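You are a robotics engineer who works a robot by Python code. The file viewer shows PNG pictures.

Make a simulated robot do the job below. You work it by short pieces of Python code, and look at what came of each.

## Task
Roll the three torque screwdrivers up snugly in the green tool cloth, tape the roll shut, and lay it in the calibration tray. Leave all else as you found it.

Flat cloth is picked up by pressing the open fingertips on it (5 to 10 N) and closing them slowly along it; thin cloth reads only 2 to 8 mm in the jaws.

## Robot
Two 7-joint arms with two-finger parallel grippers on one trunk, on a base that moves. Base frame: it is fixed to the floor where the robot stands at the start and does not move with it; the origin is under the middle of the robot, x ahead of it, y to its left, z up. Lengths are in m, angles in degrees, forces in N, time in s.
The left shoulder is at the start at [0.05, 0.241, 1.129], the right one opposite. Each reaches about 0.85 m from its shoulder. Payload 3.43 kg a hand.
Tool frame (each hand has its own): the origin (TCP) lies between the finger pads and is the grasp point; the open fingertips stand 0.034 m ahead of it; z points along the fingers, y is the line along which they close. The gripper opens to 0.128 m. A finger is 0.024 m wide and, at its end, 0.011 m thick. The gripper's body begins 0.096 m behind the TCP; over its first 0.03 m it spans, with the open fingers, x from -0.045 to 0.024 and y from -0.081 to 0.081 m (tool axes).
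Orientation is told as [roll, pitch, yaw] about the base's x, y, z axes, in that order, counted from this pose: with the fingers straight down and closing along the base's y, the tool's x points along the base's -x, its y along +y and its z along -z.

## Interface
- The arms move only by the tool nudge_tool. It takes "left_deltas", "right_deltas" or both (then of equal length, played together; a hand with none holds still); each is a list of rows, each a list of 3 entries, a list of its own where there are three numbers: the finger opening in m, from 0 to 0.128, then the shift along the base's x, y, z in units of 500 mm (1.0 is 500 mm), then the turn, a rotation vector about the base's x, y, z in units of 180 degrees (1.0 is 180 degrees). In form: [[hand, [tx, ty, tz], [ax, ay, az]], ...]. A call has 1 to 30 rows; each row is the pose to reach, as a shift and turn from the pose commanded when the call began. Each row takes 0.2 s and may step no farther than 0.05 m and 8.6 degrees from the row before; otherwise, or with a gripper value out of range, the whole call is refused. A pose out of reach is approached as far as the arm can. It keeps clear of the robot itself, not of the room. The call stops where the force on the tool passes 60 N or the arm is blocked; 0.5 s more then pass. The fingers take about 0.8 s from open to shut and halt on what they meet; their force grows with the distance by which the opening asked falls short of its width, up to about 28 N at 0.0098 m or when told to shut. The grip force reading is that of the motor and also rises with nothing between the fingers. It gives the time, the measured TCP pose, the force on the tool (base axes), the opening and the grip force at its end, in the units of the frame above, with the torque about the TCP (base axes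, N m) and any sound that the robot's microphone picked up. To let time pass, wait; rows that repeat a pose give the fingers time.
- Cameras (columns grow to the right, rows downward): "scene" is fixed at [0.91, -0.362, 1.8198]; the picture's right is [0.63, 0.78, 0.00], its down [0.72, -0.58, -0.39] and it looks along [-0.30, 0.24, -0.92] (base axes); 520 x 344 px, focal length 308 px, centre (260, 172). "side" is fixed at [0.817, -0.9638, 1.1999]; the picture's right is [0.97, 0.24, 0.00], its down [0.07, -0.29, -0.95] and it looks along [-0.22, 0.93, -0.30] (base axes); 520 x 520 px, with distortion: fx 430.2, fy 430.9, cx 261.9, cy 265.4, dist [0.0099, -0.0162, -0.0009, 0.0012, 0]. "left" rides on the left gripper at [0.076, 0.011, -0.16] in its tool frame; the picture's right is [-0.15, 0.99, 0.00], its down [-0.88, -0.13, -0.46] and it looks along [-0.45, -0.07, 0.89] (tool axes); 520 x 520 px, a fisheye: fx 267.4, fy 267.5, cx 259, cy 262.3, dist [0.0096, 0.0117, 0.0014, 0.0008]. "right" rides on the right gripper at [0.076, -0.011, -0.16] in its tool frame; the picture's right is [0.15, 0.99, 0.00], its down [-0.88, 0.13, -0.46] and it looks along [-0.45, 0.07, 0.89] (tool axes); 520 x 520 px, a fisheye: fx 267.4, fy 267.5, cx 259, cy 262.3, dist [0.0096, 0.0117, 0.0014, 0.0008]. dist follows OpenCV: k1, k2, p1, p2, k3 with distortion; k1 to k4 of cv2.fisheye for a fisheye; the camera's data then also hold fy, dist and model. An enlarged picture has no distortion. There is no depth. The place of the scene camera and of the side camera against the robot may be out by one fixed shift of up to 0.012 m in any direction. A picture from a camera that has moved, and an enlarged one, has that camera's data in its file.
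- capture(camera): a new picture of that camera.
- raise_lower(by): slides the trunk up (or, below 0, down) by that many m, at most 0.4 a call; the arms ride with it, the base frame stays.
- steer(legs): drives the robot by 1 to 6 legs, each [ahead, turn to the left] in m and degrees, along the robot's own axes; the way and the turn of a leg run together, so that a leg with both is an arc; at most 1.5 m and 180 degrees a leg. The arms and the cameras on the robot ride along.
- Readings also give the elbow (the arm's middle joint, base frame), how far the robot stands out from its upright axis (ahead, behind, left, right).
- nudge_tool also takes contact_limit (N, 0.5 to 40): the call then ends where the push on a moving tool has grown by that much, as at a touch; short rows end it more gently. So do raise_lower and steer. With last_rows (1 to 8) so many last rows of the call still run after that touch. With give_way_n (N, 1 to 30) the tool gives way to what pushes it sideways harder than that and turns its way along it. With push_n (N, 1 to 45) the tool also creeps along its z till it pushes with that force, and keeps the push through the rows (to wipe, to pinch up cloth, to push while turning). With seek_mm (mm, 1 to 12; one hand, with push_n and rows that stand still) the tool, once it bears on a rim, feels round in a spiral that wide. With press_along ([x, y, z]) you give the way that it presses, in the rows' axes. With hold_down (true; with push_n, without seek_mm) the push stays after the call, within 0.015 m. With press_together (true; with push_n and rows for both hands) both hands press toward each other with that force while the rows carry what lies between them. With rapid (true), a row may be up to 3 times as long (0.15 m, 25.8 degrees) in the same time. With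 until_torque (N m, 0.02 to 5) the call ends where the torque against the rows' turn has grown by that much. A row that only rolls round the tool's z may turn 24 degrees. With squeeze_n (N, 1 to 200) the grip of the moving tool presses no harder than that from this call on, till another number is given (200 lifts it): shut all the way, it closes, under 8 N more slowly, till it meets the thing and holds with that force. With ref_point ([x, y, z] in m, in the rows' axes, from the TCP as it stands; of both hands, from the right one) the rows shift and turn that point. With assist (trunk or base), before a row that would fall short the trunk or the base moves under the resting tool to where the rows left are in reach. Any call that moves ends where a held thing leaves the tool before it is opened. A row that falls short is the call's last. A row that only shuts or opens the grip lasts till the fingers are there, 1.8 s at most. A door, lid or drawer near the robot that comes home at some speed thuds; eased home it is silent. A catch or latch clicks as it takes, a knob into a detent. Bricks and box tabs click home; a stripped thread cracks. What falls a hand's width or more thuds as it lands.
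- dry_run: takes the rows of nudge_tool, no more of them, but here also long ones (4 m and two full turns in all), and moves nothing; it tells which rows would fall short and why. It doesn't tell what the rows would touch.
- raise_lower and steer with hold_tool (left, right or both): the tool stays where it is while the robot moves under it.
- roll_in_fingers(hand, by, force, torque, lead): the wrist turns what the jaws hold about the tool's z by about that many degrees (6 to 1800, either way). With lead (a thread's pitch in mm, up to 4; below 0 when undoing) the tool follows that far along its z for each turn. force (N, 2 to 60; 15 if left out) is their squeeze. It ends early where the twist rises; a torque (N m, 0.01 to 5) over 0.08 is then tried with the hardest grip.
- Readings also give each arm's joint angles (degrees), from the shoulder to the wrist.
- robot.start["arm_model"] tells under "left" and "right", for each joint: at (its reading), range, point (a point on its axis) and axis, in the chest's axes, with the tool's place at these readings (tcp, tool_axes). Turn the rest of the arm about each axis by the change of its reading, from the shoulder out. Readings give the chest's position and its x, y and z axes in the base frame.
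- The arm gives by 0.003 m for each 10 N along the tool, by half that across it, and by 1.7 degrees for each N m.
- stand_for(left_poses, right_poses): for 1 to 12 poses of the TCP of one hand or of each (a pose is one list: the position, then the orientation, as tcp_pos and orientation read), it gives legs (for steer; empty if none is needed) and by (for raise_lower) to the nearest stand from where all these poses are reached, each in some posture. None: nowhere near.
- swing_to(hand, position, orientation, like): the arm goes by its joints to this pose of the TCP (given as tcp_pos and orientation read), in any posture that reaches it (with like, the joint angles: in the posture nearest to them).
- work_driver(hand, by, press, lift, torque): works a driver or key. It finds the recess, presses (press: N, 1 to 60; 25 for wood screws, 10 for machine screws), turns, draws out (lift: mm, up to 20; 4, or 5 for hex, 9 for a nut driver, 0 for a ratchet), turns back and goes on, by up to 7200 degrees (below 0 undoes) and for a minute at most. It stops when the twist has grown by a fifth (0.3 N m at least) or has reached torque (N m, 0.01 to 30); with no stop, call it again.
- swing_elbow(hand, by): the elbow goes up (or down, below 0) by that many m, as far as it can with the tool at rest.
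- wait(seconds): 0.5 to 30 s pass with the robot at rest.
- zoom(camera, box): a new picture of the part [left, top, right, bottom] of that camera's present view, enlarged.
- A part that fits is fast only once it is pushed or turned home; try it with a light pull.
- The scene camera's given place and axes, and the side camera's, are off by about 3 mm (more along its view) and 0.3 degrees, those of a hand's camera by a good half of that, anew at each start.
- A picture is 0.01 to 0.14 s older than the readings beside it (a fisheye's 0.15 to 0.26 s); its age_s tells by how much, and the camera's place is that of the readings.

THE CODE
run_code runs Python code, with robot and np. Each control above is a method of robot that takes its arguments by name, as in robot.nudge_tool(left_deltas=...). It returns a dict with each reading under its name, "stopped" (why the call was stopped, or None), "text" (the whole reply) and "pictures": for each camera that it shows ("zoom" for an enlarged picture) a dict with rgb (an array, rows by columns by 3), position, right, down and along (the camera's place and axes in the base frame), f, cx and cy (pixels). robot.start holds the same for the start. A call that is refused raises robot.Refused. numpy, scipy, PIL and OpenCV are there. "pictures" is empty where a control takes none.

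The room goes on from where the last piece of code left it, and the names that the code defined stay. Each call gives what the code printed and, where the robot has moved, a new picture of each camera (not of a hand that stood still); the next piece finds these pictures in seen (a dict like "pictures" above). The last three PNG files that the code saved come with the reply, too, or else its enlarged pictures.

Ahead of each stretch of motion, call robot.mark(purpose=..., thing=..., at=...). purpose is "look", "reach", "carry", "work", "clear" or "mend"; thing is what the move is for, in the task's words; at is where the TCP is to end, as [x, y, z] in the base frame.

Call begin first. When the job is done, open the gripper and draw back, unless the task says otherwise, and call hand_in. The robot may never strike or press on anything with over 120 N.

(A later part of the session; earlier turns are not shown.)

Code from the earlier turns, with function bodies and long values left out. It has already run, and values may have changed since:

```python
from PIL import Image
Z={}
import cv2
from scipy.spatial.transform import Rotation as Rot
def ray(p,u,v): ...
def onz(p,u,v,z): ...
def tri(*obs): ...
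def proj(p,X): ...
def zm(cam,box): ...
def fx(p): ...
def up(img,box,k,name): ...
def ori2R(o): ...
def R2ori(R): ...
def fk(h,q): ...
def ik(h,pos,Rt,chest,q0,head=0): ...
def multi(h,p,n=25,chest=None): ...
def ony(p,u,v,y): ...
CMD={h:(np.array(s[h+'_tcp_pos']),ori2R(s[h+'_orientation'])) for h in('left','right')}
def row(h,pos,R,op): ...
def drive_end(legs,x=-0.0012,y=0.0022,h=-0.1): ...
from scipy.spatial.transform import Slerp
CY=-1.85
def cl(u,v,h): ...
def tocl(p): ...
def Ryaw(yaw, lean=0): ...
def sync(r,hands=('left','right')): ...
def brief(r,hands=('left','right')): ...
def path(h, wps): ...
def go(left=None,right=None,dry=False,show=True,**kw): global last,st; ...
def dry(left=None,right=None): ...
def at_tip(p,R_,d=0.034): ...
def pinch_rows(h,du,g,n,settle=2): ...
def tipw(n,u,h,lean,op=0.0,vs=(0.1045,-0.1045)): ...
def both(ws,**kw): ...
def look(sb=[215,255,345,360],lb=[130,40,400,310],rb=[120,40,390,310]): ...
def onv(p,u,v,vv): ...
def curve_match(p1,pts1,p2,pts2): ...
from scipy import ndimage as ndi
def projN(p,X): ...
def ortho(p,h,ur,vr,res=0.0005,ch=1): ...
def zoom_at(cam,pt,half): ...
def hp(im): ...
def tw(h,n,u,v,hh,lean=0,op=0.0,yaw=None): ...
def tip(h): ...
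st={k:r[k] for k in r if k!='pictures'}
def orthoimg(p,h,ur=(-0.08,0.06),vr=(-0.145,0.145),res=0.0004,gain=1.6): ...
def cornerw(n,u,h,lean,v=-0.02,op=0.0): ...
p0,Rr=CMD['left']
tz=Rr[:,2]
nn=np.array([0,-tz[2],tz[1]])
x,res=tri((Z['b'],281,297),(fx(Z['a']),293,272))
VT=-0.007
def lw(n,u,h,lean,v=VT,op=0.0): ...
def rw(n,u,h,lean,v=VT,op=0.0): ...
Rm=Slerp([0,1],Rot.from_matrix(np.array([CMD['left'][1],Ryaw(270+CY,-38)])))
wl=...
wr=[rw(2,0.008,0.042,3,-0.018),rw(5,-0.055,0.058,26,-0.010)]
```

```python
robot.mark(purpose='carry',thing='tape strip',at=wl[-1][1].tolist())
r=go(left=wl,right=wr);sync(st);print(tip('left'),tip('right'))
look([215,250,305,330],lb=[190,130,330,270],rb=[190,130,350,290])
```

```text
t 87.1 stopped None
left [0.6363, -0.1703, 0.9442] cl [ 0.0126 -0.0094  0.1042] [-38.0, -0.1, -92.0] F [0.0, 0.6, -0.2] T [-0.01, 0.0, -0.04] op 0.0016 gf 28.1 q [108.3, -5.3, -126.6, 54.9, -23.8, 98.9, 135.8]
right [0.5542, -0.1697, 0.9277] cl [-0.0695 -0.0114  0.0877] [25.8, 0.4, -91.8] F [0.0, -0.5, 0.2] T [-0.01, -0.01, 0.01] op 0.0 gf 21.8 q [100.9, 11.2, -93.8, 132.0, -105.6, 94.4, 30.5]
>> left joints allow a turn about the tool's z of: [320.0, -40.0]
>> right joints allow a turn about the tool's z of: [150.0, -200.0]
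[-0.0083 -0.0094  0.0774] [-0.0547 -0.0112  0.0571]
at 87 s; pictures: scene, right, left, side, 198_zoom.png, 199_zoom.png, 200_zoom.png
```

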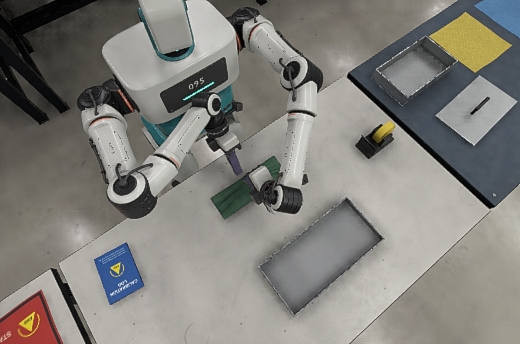

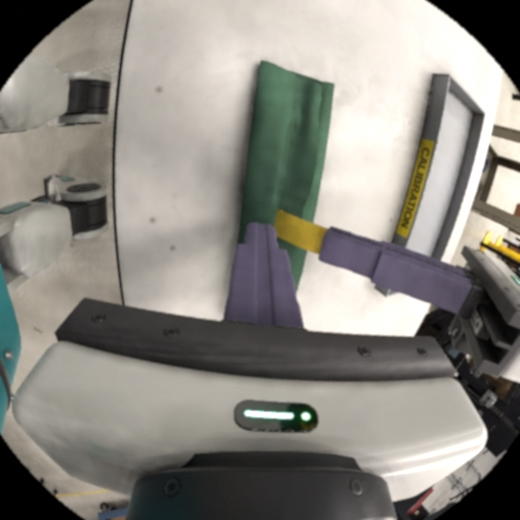

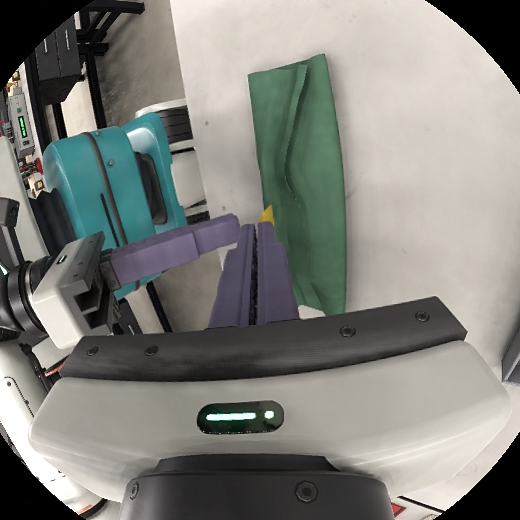

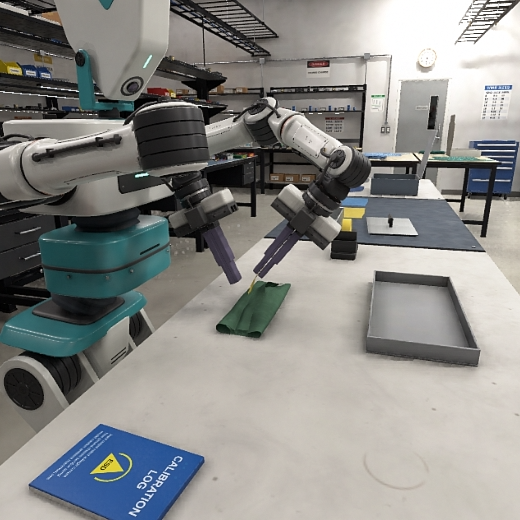

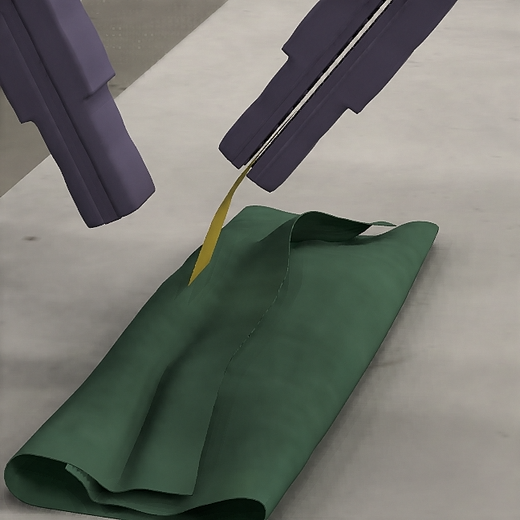

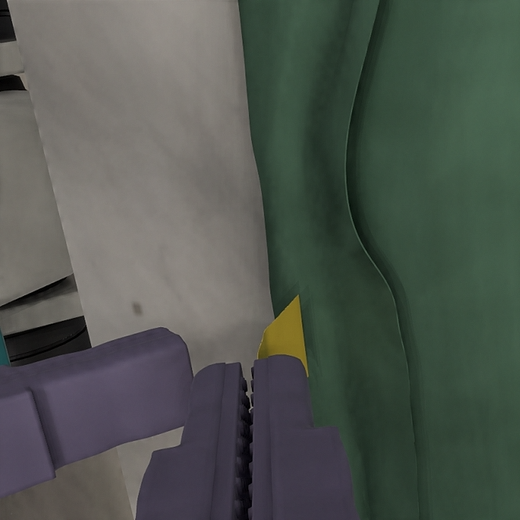

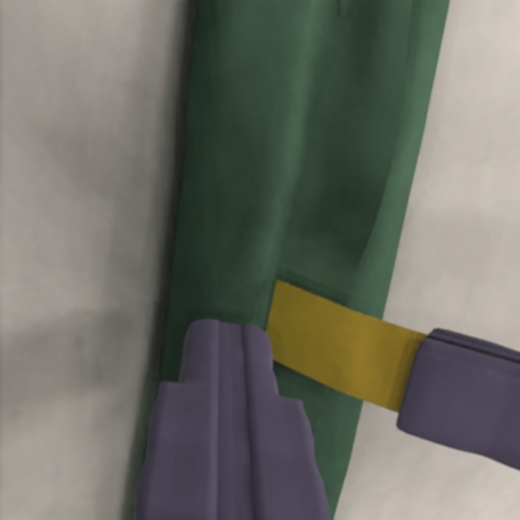

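```python
a=fx(Z['a']);b=Z['b'];c=Z['c']
x,res=tri((b,298,293),(c,276,280));print('end +v',tocl(x),res)
print('end -v',onv(a,189,286,-0.021))
print('seam',curve_match(b,[(347,170),(360,240),(393,295),(405,360),(416,450)],a,[(300,215),(290,240),(287,280),(275,305),(250,335),(228,368),(215,410)]))
print('seam at h .027',[tocl(onz(b,u,v,.867))[:2] for u,v in ((393,295),(405,360),(416,450))])
print('near wall',[tocl(onz(c,u,v,.846))[:2] for u,v in ((165,340),(178,200))],'far',[tocl(onz(a,u,v,.85))[:2] for u,v in ((350,395),(385,340))])
```

```text
end +v [-0.0268  0.004   0.0319] [0.0003, 0.0003]
end -v [-0.0258 -0.021   0.0336]
seam [[-0.0022  0.0362  0.0393  0.    ]
 [ 0.0001  0.0201  0.04    0.    ]
 [ 0.003   0.0043  0.0322  0.0001]
 [ 0.0063 -0.0119  0.0342  0.    ]
 [ 0.0109 -0.0343  0.0398  0.    ]]
seam at h .027 [array([-0.    ,  0.0027]), array([ 0.002 , -0.0149]), array([ 0.0032, -0.0414])]
near wall [array([-0.0491, -0.0245]), array([-0.0504,  0.0209])] far [array([ 0.0378, -0.0446]), array([0.0384, 0.0051])]
at 87 s; pictures: none, as the robot has not moved
```

```python
robot.mark(purpose='work',thing='tape strip, lay it on the outer flap',at=lw(1,0.014,0.043,-38)[1].tolist())
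r=go(left=[lw(2,-0.0095,0.071,-38,-0.008),lw(2,-0.001,0.062,-38,-0.008),lw(2,0.009,0.052,-38,-0.008),lw(2,0.015,0.043,-38,-0.008)]);sync(st);print(tip('left'),tip('right'))
look([225,260,295,325],lb=[190,130,330,270],rb=[200,150,340,290])
```

```text
t 89.1 stopped None
left [0.6606, -0.1679, 0.9104] cl [ 0.0368 -0.0062  0.0704] [-38.2, 0.0, -91.8] F [-0.2, -0.1, -0.5] T [0.02, 0.01, -0.04] op 0.0016 gf 27.7 q [99.4, -8.0, -124.6, 42.8, -30.4, 102.5, 132.7]
>> left joints allow a turn about the tool's z of: [310.0, -40.0]
[ 0.0158 -0.0062  0.0437] [-0.0549 -0.0113  0.0568]
at 89 s; pictures: scene, left, side, 203_zoom.png, 204_zoom.png, 205_zoom.png
```

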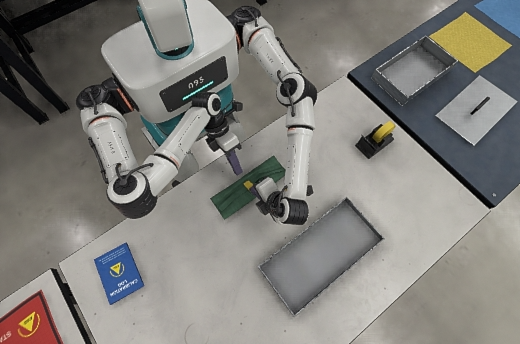

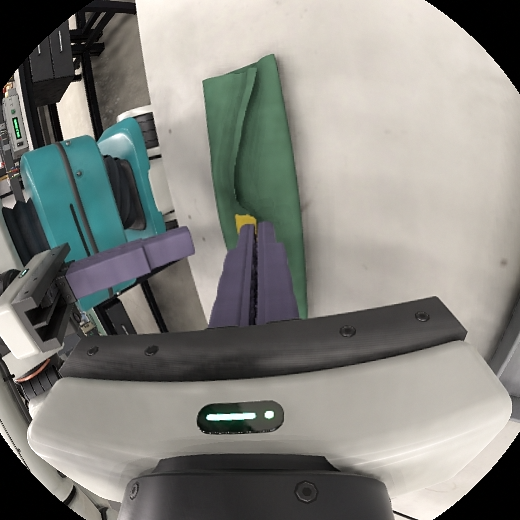

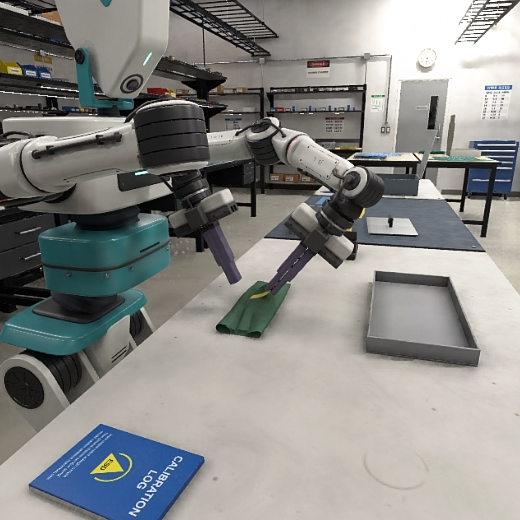

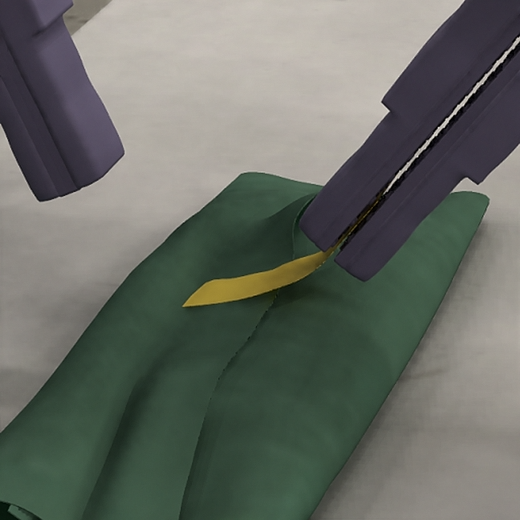

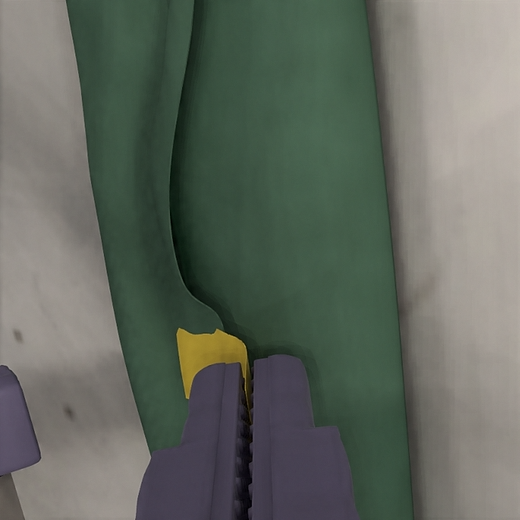

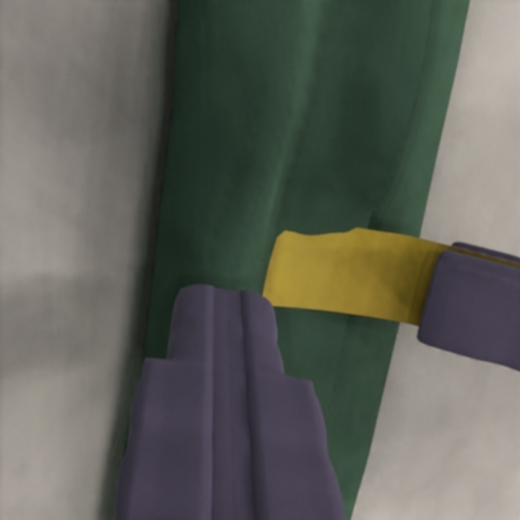

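```python
a=fx(Z['a']);b=Z['b'];c=Z['c']
x,res=tri((b,178,328),(c,283,231));print('end +v',tocl(x),res,'end -v',onv(a,183,306,-0.02))
robot.mark(purpose='work',thing='tape strip, press on the outer flap',at=rw(1,-0.014,0.030,22)[1].tolist())
r=go(right=[rw(3,-0.020,0.046,23,-0.008),rw(1,-0.0145,0.038,22,-0.008)],show=False);sync(st);print(tip('right'))
r=go(right=[(3,CMD['right'][0]+[0,0,-0.011],None,0.0)],contact_limit=5);sync(st);print(tip('right'))
look([225,260,295,325],lb=[190,130,330,270],rb=[200,150,340,290])
```

```text
end +v [-0.023   0.0045  0.0254] [0.0001, 0.0001] end -v [-0.0221 -0.02    0.0246]
[-0.0129 -0.0074  0.0381]
t 92.0 stopped None
right [0.5975, -0.168, 0.8986] cl [-0.0262 -0.0084  0.0586] [22.3, -0.3, -91.8] F [-0.8, -1.2, 0.6] T [0.0, 0.02, 0.02] op 0.0 gf 21.5 q [96.8, 13.6, -97.7, 122.9, -108.6, 89.0, 20.1]
>> right joints allow a turn about the tool's z of: [160.0, -190.0]
[-0.0133 -0.0085  0.0271]
at 92 s; pictures: scene, right, side, 209_zoom.png, 210_zoom.png, 211_zoom.png
```

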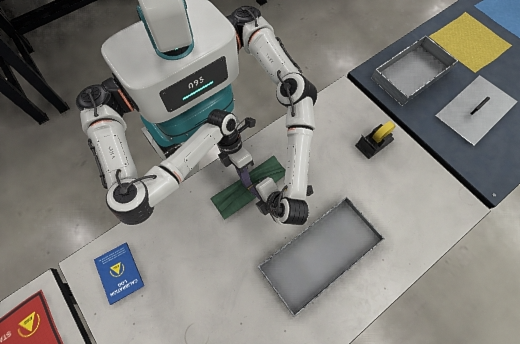

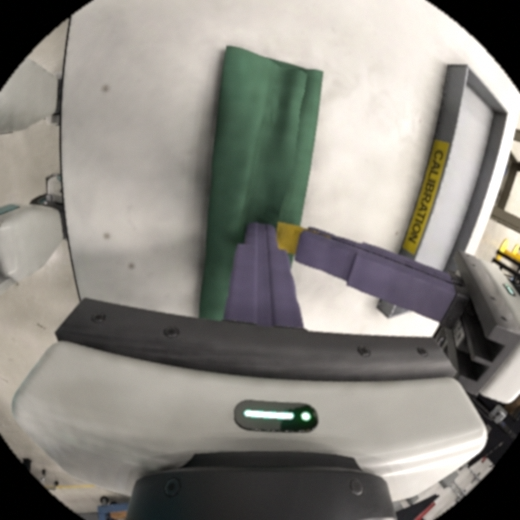

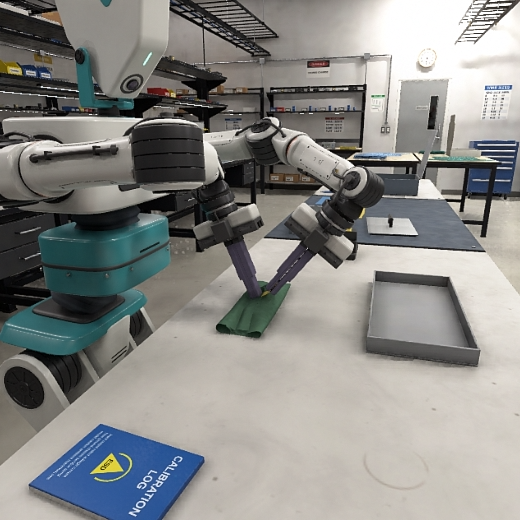

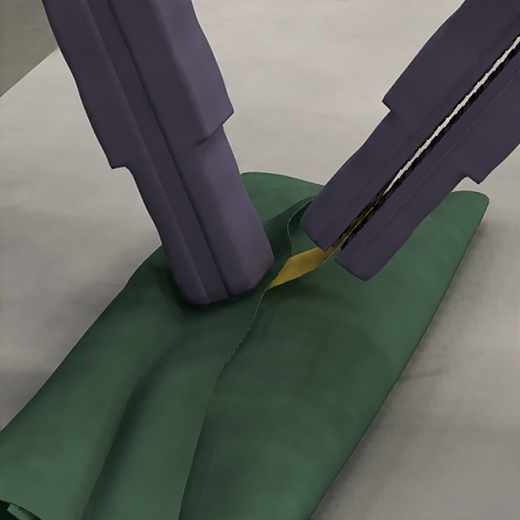

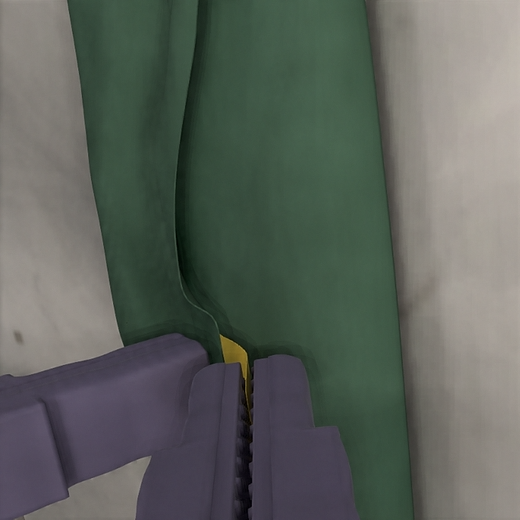

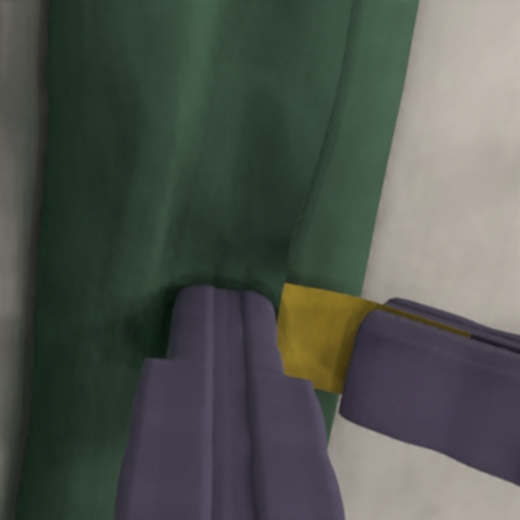

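```python
Z['a']=zm('side',[245,280,280,310]);Z['b']=zm('left',[225,195,275,245]);Z['c']=zm('right',[255,200,310,260])
```

```text
at 92 s; pictures: 213_zoom.png, 214_zoom.png, 215_zoom.png
```

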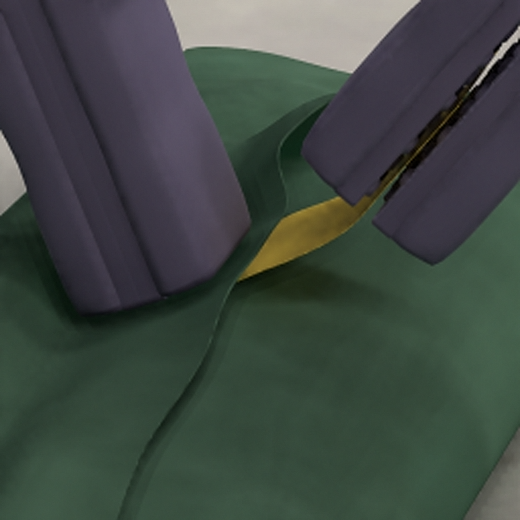

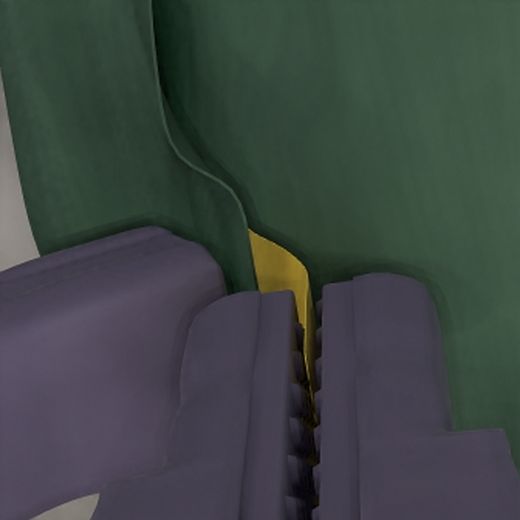

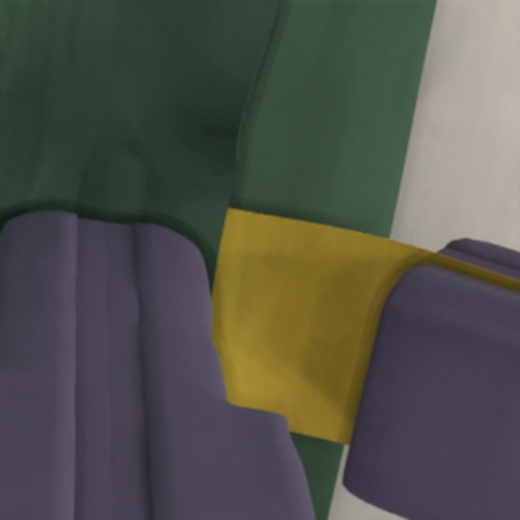

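```python
robot.mark(purpose='clear',thing='tape strip',at=rw(1,-0.035,0.047,24)[1].tolist())
r=go(right=[rw(1,-0.016,0.035,22,-0.008),rw(2,-0.036,0.047,24,-0.008)]);sync(st);print(tip('right'))
look([240,275,285,315],lb=[215,185,285,255],rb=[235,180,325,270])
```

```text
t 93.1 stopped None
right [0.5727, -0.1676, 0.9177] cl [-0.051  -0.0088  0.0777] [23.6, 0.2, -91.8] F [0.5, 0.2, 0.3] T [0.0, -0.01, 0.02] op 0.0 gf 21.9 q [98.8, 12.2, -95.2, 127.6, -106.6, 92.1, 25.4]
>> right joints allow a turn about the tool's z of: [150.0, -200.0]
[-0.0374 -0.0086  0.0465]
at 93 s; pictures: scene, right, side, 217_zoom.png, 218_zoom.png, 219_zoom.png
```

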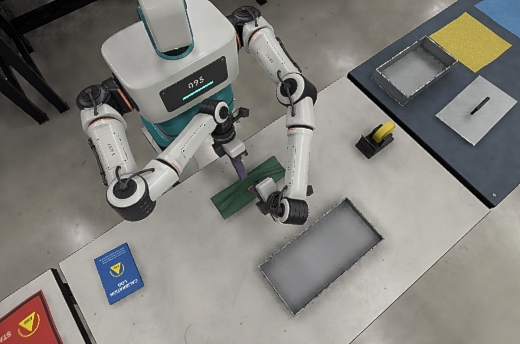

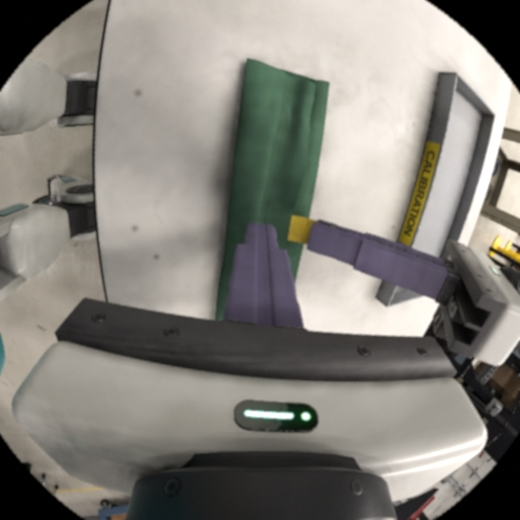

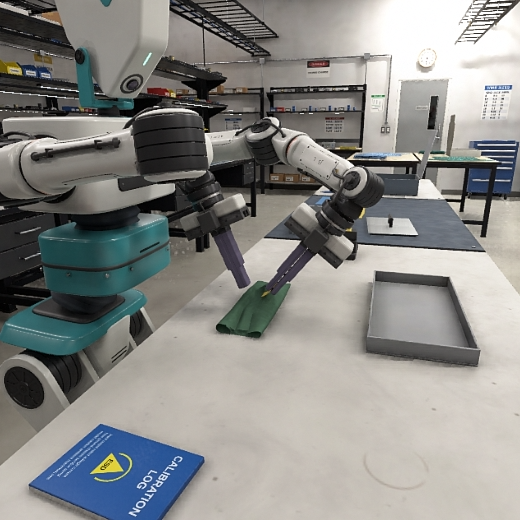

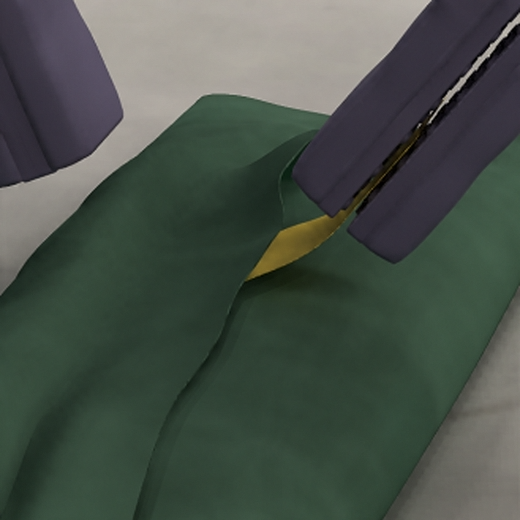

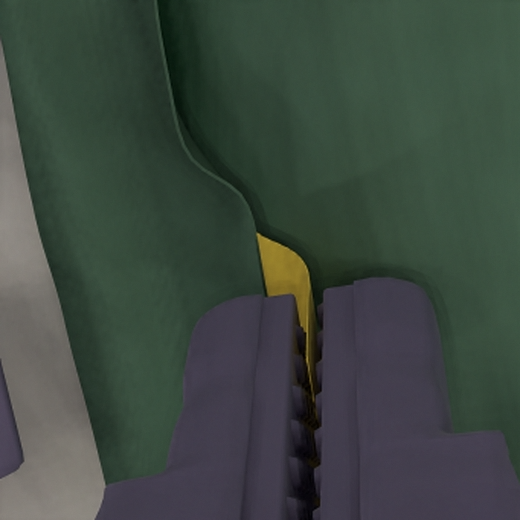

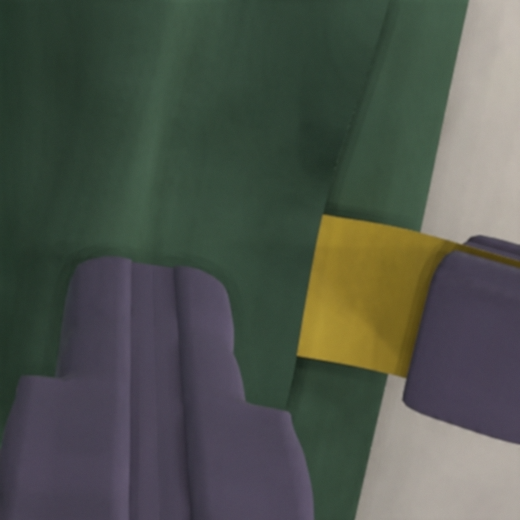

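```python
a0,b0,c0=fx(Z['a']),Z['b'],Z['c']
print('before',tocl(tri((b0,257,233),(c0,323,214))[0]),tocl(tri((a0,245,281),(c0,297,356))[0]))
robot.mark(purpose='work',thing='tape strip, draw the flap tight',at=lw(1,0.028,0.042,-38)[1].tolist())
r=go(left=[lw(4,0.028,0.042,-38,-0.0065)],contact_limit=5);sync(st);print(tip('left'))
look([225,265,305,335],lb=[170,120,330,280],rb=[205,150,355,300])
```

```text
before [-0.001   0.0065  0.0322] [ 0.0014 -0.0186  0.0304]
t 94.3 stopped None
left [0.6711, -0.1695, 0.9105] cl [ 0.0474 -0.0075  0.0705] [-38.2, 0.0, -91.7] F [0.2, -1.2, 0.3] T [-0.02, 0.02, -0.07] op 0.0016 gf 28.5 q [97.8, -10.2, -124.9, 36.6, -30.9, 105.4, 130.7]
>> left joints allow a turn about the tool's z of: [310.0, -40.0]
[ 0.0263 -0.0075  0.0438]
at 94 s; pictures: scene, left, side, 222_zoom.png, 223_zoom.png, 224_zoom.png
```

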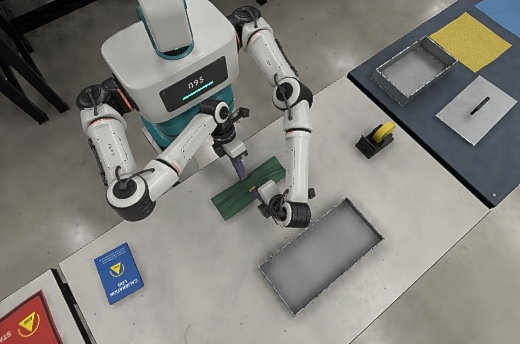

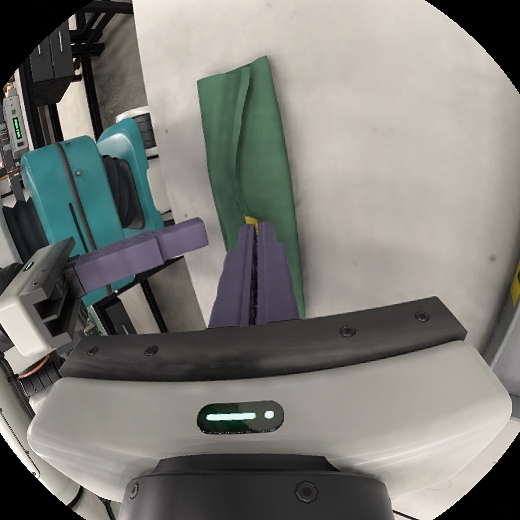

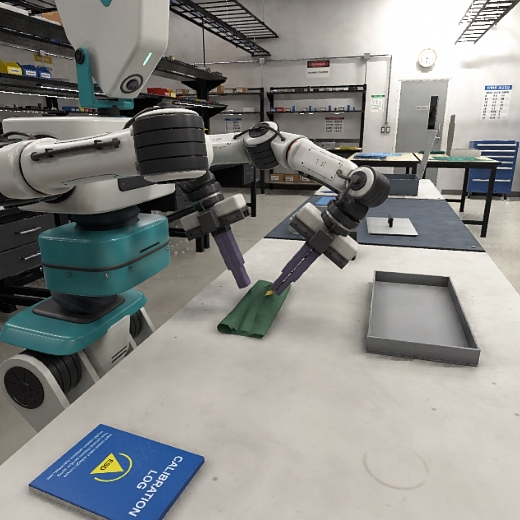

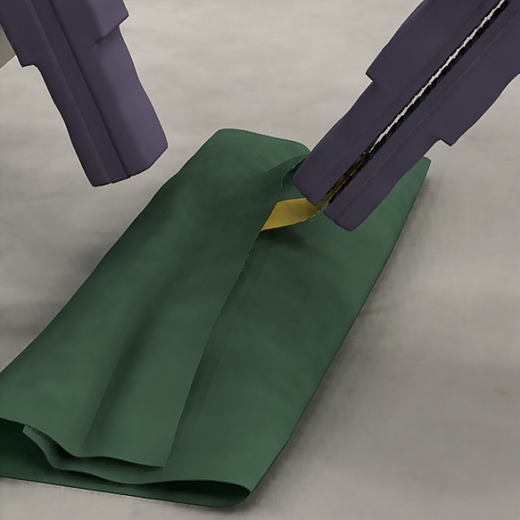

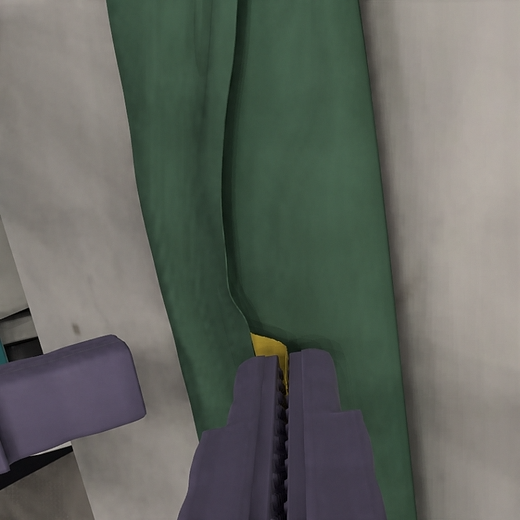

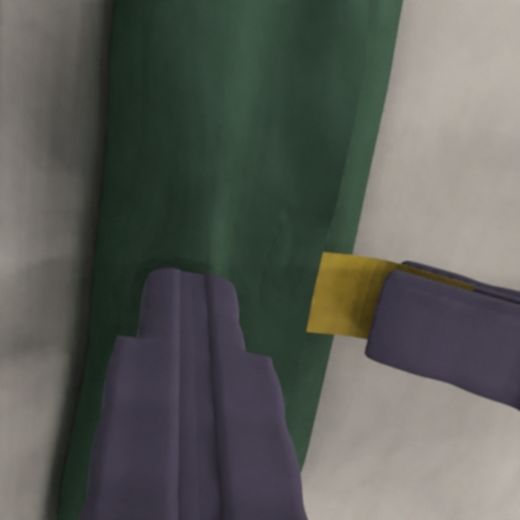

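```python
a=fx(Z['a']);b=Z['b'];c=Z['c']
print('seam at tape',tocl(tri((b,251,334),(c,323,253))[0]),tocl(tri((a,261,231),(c,307,331))[0]))
print('near wall',[tocl(onz(c,u,v,.846))[:2] for u,v in ((58,510),(80,380),(95,250),(103,120),(113,5))])
print('far wall side',[tocl(onz(a,u,v,.85))[:2] for u,v in ((268,470),(310,410),(350,335),(385,265),(420,190))])
print('far wall left',[tocl(onz(b,u,v,.846))[:2] for u,v in ((358,5),(376,150),(393,290),(415,510))])
print('near outline left',[tocl(onz(b,u,v,.862))[:2] for u,v in ((107,5),(135,180),(165,305),(198,440))])
```

```text
seam at tape [0.0077 0.0055 0.0359] [ 0.0099 -0.0191  0.0343]
near wall [array([-0.0499, -0.0931]), array([-0.0469, -0.046 ]), array([-0.0464, -0.0053]), array([-0.0479,  0.0299]), array([-0.0483,  0.0572])]
far wall side [array([ 0.0413, -0.1282]), array([ 0.0431, -0.0885]), array([ 0.0419, -0.0343]), array([0.0399, 0.0226]), array([0.0366, 0.092 ])]
far wall left [array([0.0342, 0.0822]), array([0.0358, 0.0489]), array([0.0374, 0.0115]), array([ 0.0387, -0.0615])]
near outline left [array([-0.0385,  0.0942]), array([-0.0434,  0.0476]), array([-0.0424,  0.0075]), array([-0.041 , -0.0428])]
at 94 s; pictures: none, as the robot has not moved
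```

```python
def track(p0,p1,h,ur,vr,rng_=0.014,sig=(1.5,10)):
    res=0.0004
    def f(im): g=np.log(im[...,1]+5); return (ndi.gaussian_filter(g,sig[0])-ndi.gaussian_filter(g,sig[1])).astype(np.float32)
    m=0.008
    A_=f(ortho(p0,h,(ur[0]-m,ur[1]+m),(vr[0]-m,vr[1]+m),res));k=int(m/res);A_=A_[k:-k,k:-k]
    B_=f(ortho(p1,h,(ur[0]-rng_,ur[1]+rng_),(vr[0]-0.006,vr[1]+0.006),res))
    sc=cv2.matchTemplate(B_,A_,cv2.TM_CCOEFF_NORMED);j,i=np.unravel_index(sc.argmax(),sc.shape)
    return round(i*res-rng_,4),round(j*res-0.006,4),round(float(sc.max()),2)
print('flap1 left',track(b0,b,0.026,(0.008,0.024),(0.012,0.034)))
print('flap1 side',track(a0,a,0.026,(0.008,0.022),(-0.065,-0.03)))
print('flap2 side',track(a0,a,0.027,(-0.03,-0.008),(-0.065,-0.03)))
print('flap2 right',track(c0,c,0.028,(-0.03,-0.008),(0.008,0.032)))
def con(p,h):
    im=ortho(p,h,(-0.055,0.05),(-0.07,0.05),0.00025)[...,1]
    g=np.log(im+5);g=ndi.gaussian_filter(g,2)-ndi.gaussian_filter(g,25)
    return np.clip(128+g*1500,0,255).astype(np.uint8)[::-1]
Image.fromarray(np.vstack([np.hstack([con(b0,.026),con(b,.026)]),np.hstack([con(a0,.026),con(a,.026)])])).save('a.png')
```

```text
flap1 left (np.float64(0.0056), np.float64(-0.006), 0.35)
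flap1 side (np.float64(0.0072), np.float64(-0.0028), 0.58)
flap2 side (np.float64(0.0044), np.float64(-0.0032), 0.42)
flap2 right (np.float64(0.0112), np.float64(-0.006), 0.24)
at 94 s; pictures: a.png
```

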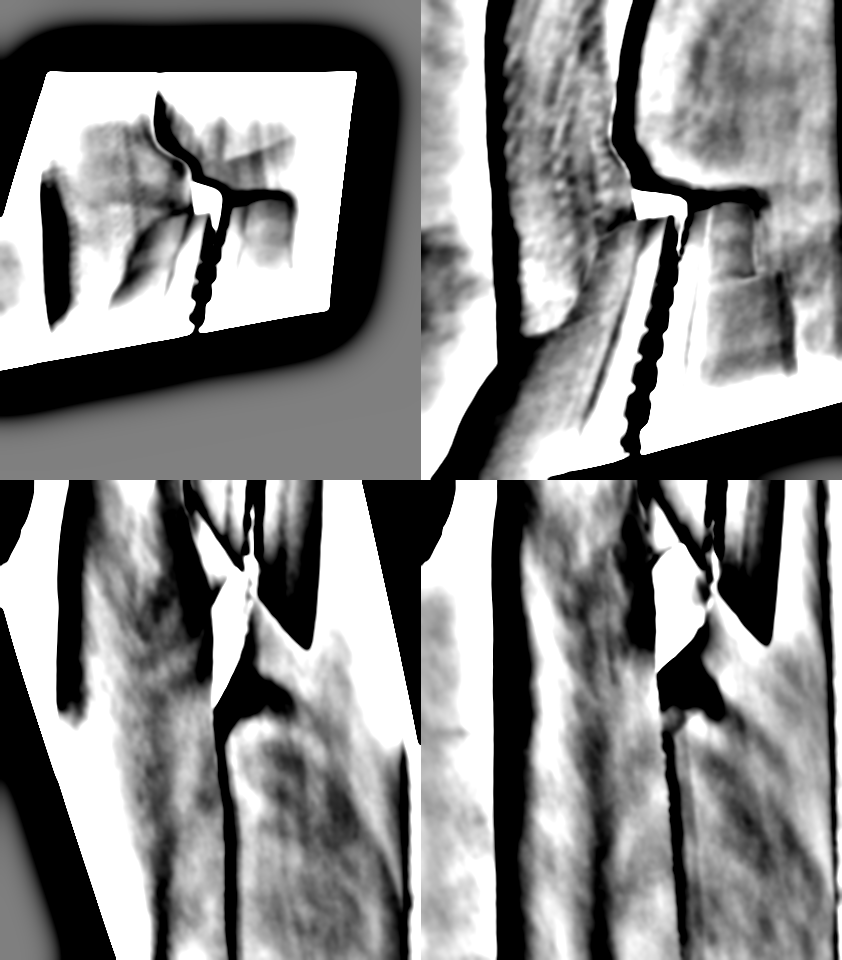

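```python
e=fx(zm('side',[210,305,275,345]));Z['e']=e
print(np.array([onv(a,u,v,-0.134) for u,v in [(250,493),(165,466),(24,428)]])[:,[0,2]])
Z['f']=zm('left',[185,40,295,150])
```

```text
[[ 0.0379  0.0055]
 [ 0.014   0.0104]
 [-0.0262  0.0165]]
at 94 s; pictures: 226_zoom.png, 227_zoom.png
```

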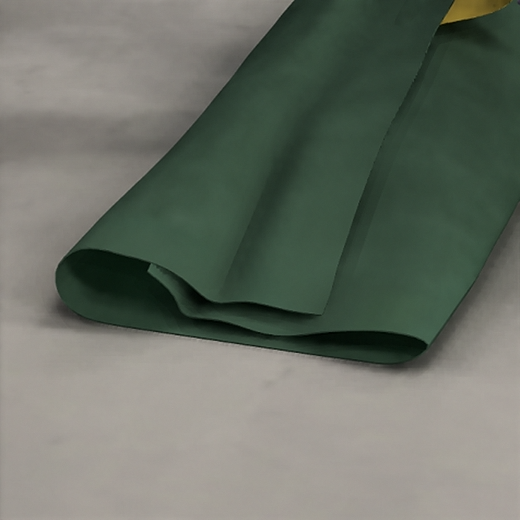

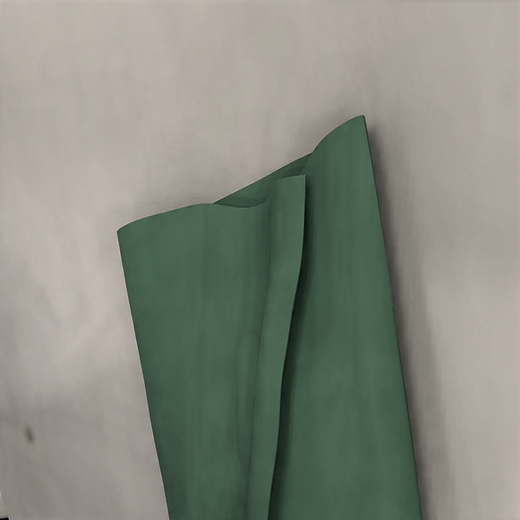

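```python
robot.mark(purpose='look',thing='tape strip, which layer it holds',at=lw(1,0.020,0.060,-38)[1].tolist())
r=go(left=[lw(3,0.021,0.060,-38,-0.0072)],contact_limit=5);sync(st);print(tip('left'))
look([240,270,290,320],lb=[205,165,305,265],rb=[235,170,335,270])
```

```text
t 95.4 stopped None
left [0.6667, -0.1691, 0.9265] cl [ 0.043  -0.0072  0.0865] [-37.7, -0.3, -91.9] F [-0.1, 0.0, 0.5] T [-0.01, -0.01, -0.02] op 0.0016 gf 27.8 q [100.6, -8.3, -123.8, 41.2, -30.2, 104.3, 132.4]
>> left joints allow a turn about the tool's z of: [310.0, -40.0]
[ 0.0222 -0.0073  0.0596]
at 95 s; pictures: scene, left, side, 229_zoom.png, 230_zoom.png, 231_zoom.png
```

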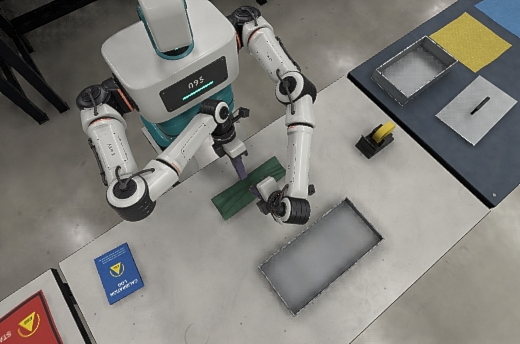

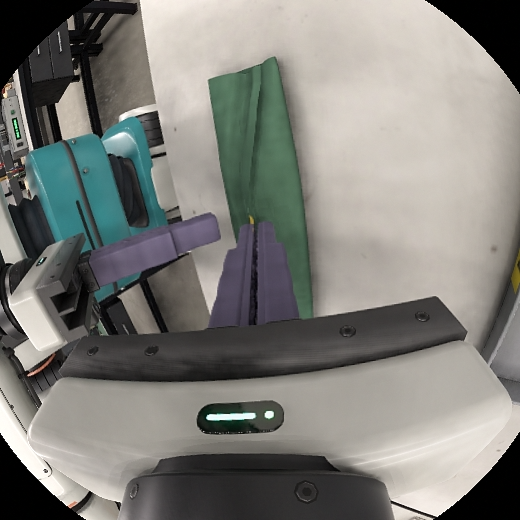

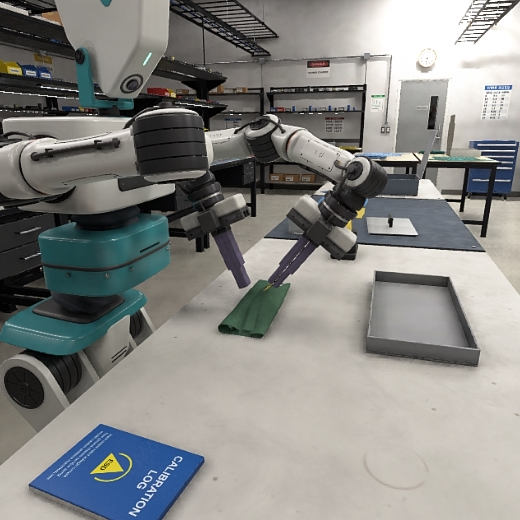

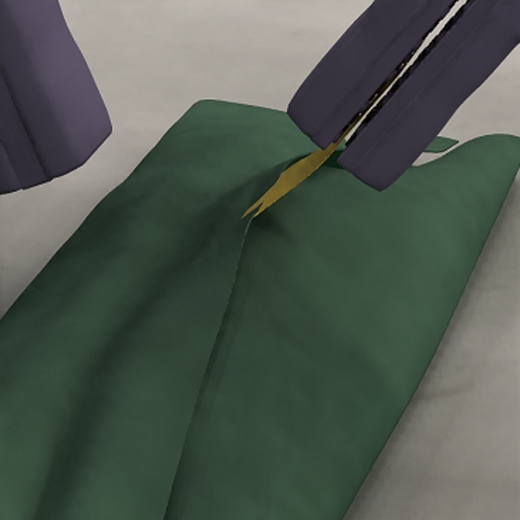

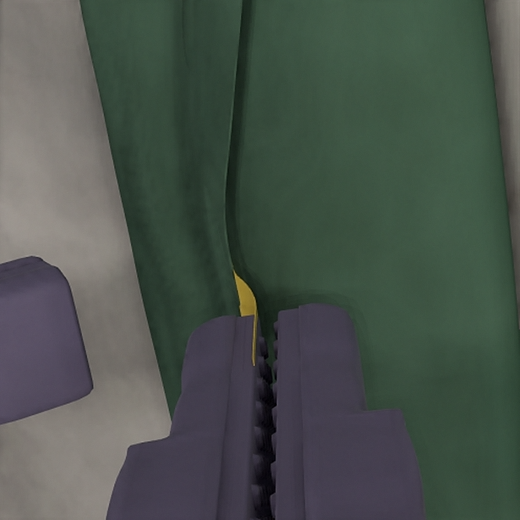

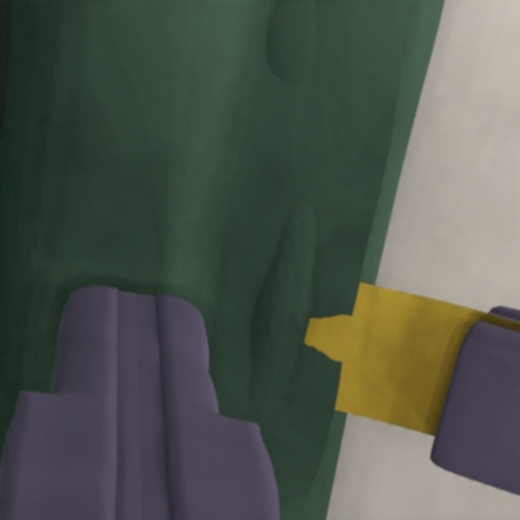

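```python
a=fx(Z['a']);b=Z['b'];c=Z['c']
print('seam at tape',tri((b,232,266),(c,360,283)),tocl(tri((b,232,266),(c,360,283))[0]),tocl(tri((a,252,216),(c,335,410))[0]))
print('far wall side',[tocl(onz(a,u,v,.85))[:2] for u,v in ((345,515),(410,400),(470,285))])
print('far wall left',[tocl(onz(b,u,v,.846))[:2] for u,v in ((485,5),(500,150),(515,280))])
print('near outline left',[tocl(onz(b,u,v,.862))[:2] for u,v in ((81,5),(120,190),(150,330),(170,420))])
Z['e']=zm('side',[210,275,300,345]);Z['d']=zm('scene',[215,160,280,215]);Z['f']=zm('left',[200,45,330,330])
```

```text
seam at tape (array([ 0.6284, -0.155 ,  0.8882]), [0.0, 0.0]) [0.0042 0.0056 0.0482] [ 0.0082 -0.0196  0.0445]
far wall side [array([ 0.0402, -0.0733]), array([ 0.0396, -0.0192]), array([0.0378, 0.0416])]
far wall left [array([0.0313, 0.038 ]), array([0.0321, 0.0141]), array([ 0.0332, -0.0093])]
near outline left [array([-0.0464,  0.0448]), array([-0.0463,  0.0093]), array([-0.0461, -0.0208]), array([-0.0457, -0.0418])]
at 95 s; pictures: 233_zoom.png, 234_zoom.png, 235_zoom.png
```

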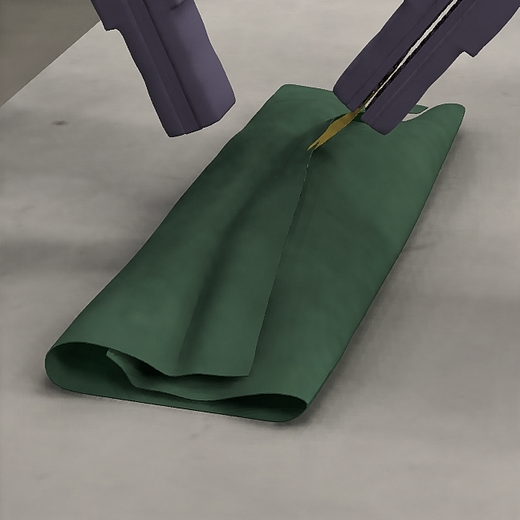

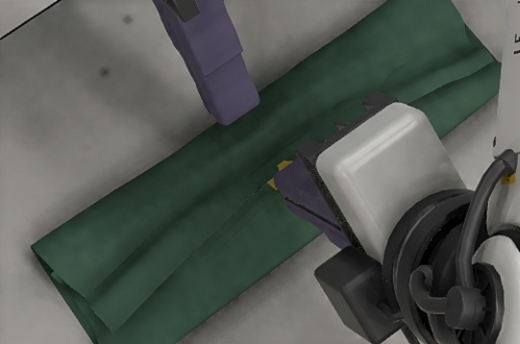

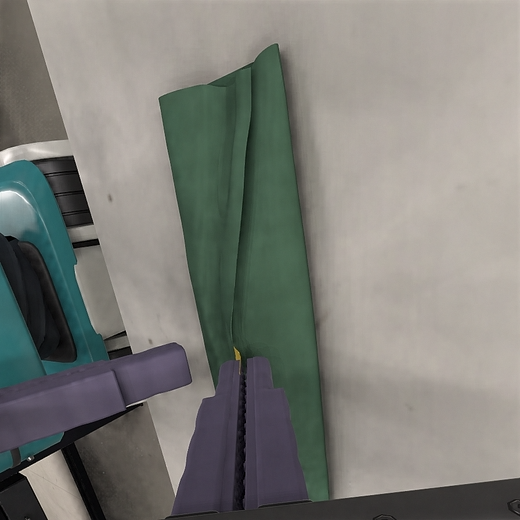

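```python
Z['g']=zm('scene',[345,110,410,168]);Z['h']=zm('side',[246,276,276,302]);Z['i']=zm('left',[232,196,272,236])
```

```text
at 95 s; pictures: 236_zoom.png, 237_zoom.png, 238_zoom.png
```

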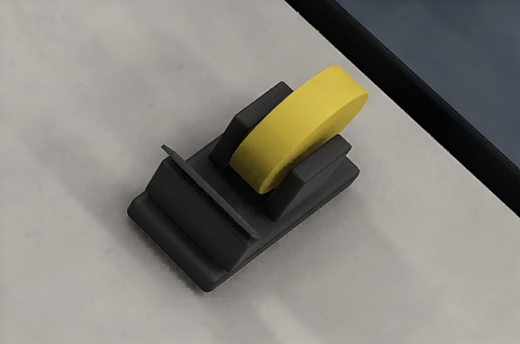

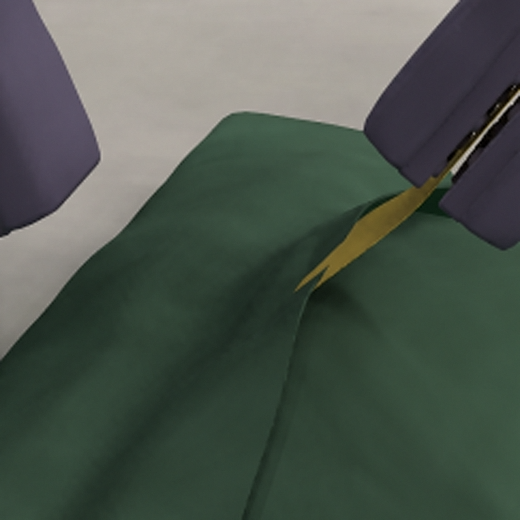

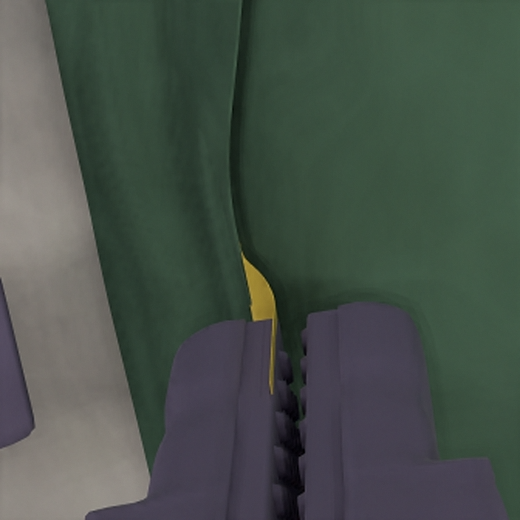

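```python
robot.mark(purpose='work',thing='tape strip, draw the flap tight',at=lw(1,0.042,0.037,-32)[1].tolist())
r=go(left=[lw(2,0.028,0.044,-36,-0.0072),lw(4,0.042,0.037,-32,-0.0072)],contact_limit=5);sync(st);print(tip('left'))
look([225,265,305,345],lb=[170,120,330,280],rb=[205,150,355,300])
```

```text
t 97.2 stopped None
left [0.683, -0.1703, 0.9045] cl [ 0.0593 -0.0079  0.0645] [-32.2, 0.4, -92.1] F [-1.3, 0.1, 0.2] T [-0.01, 0.05, 0.02] op 0.0016 gf 27.8 q [100.1, -9.1, -125.3, 40.9, -33.6, 99.8, 131.4]
>> left joints allow a turn about the tool's z of: [310.0, -40.0]
[ 0.0412 -0.0076  0.0357]
at 97 s; pictures: scene, left, side, 240_zoom.png, 241_zoom.png, 242_zoom.png
```

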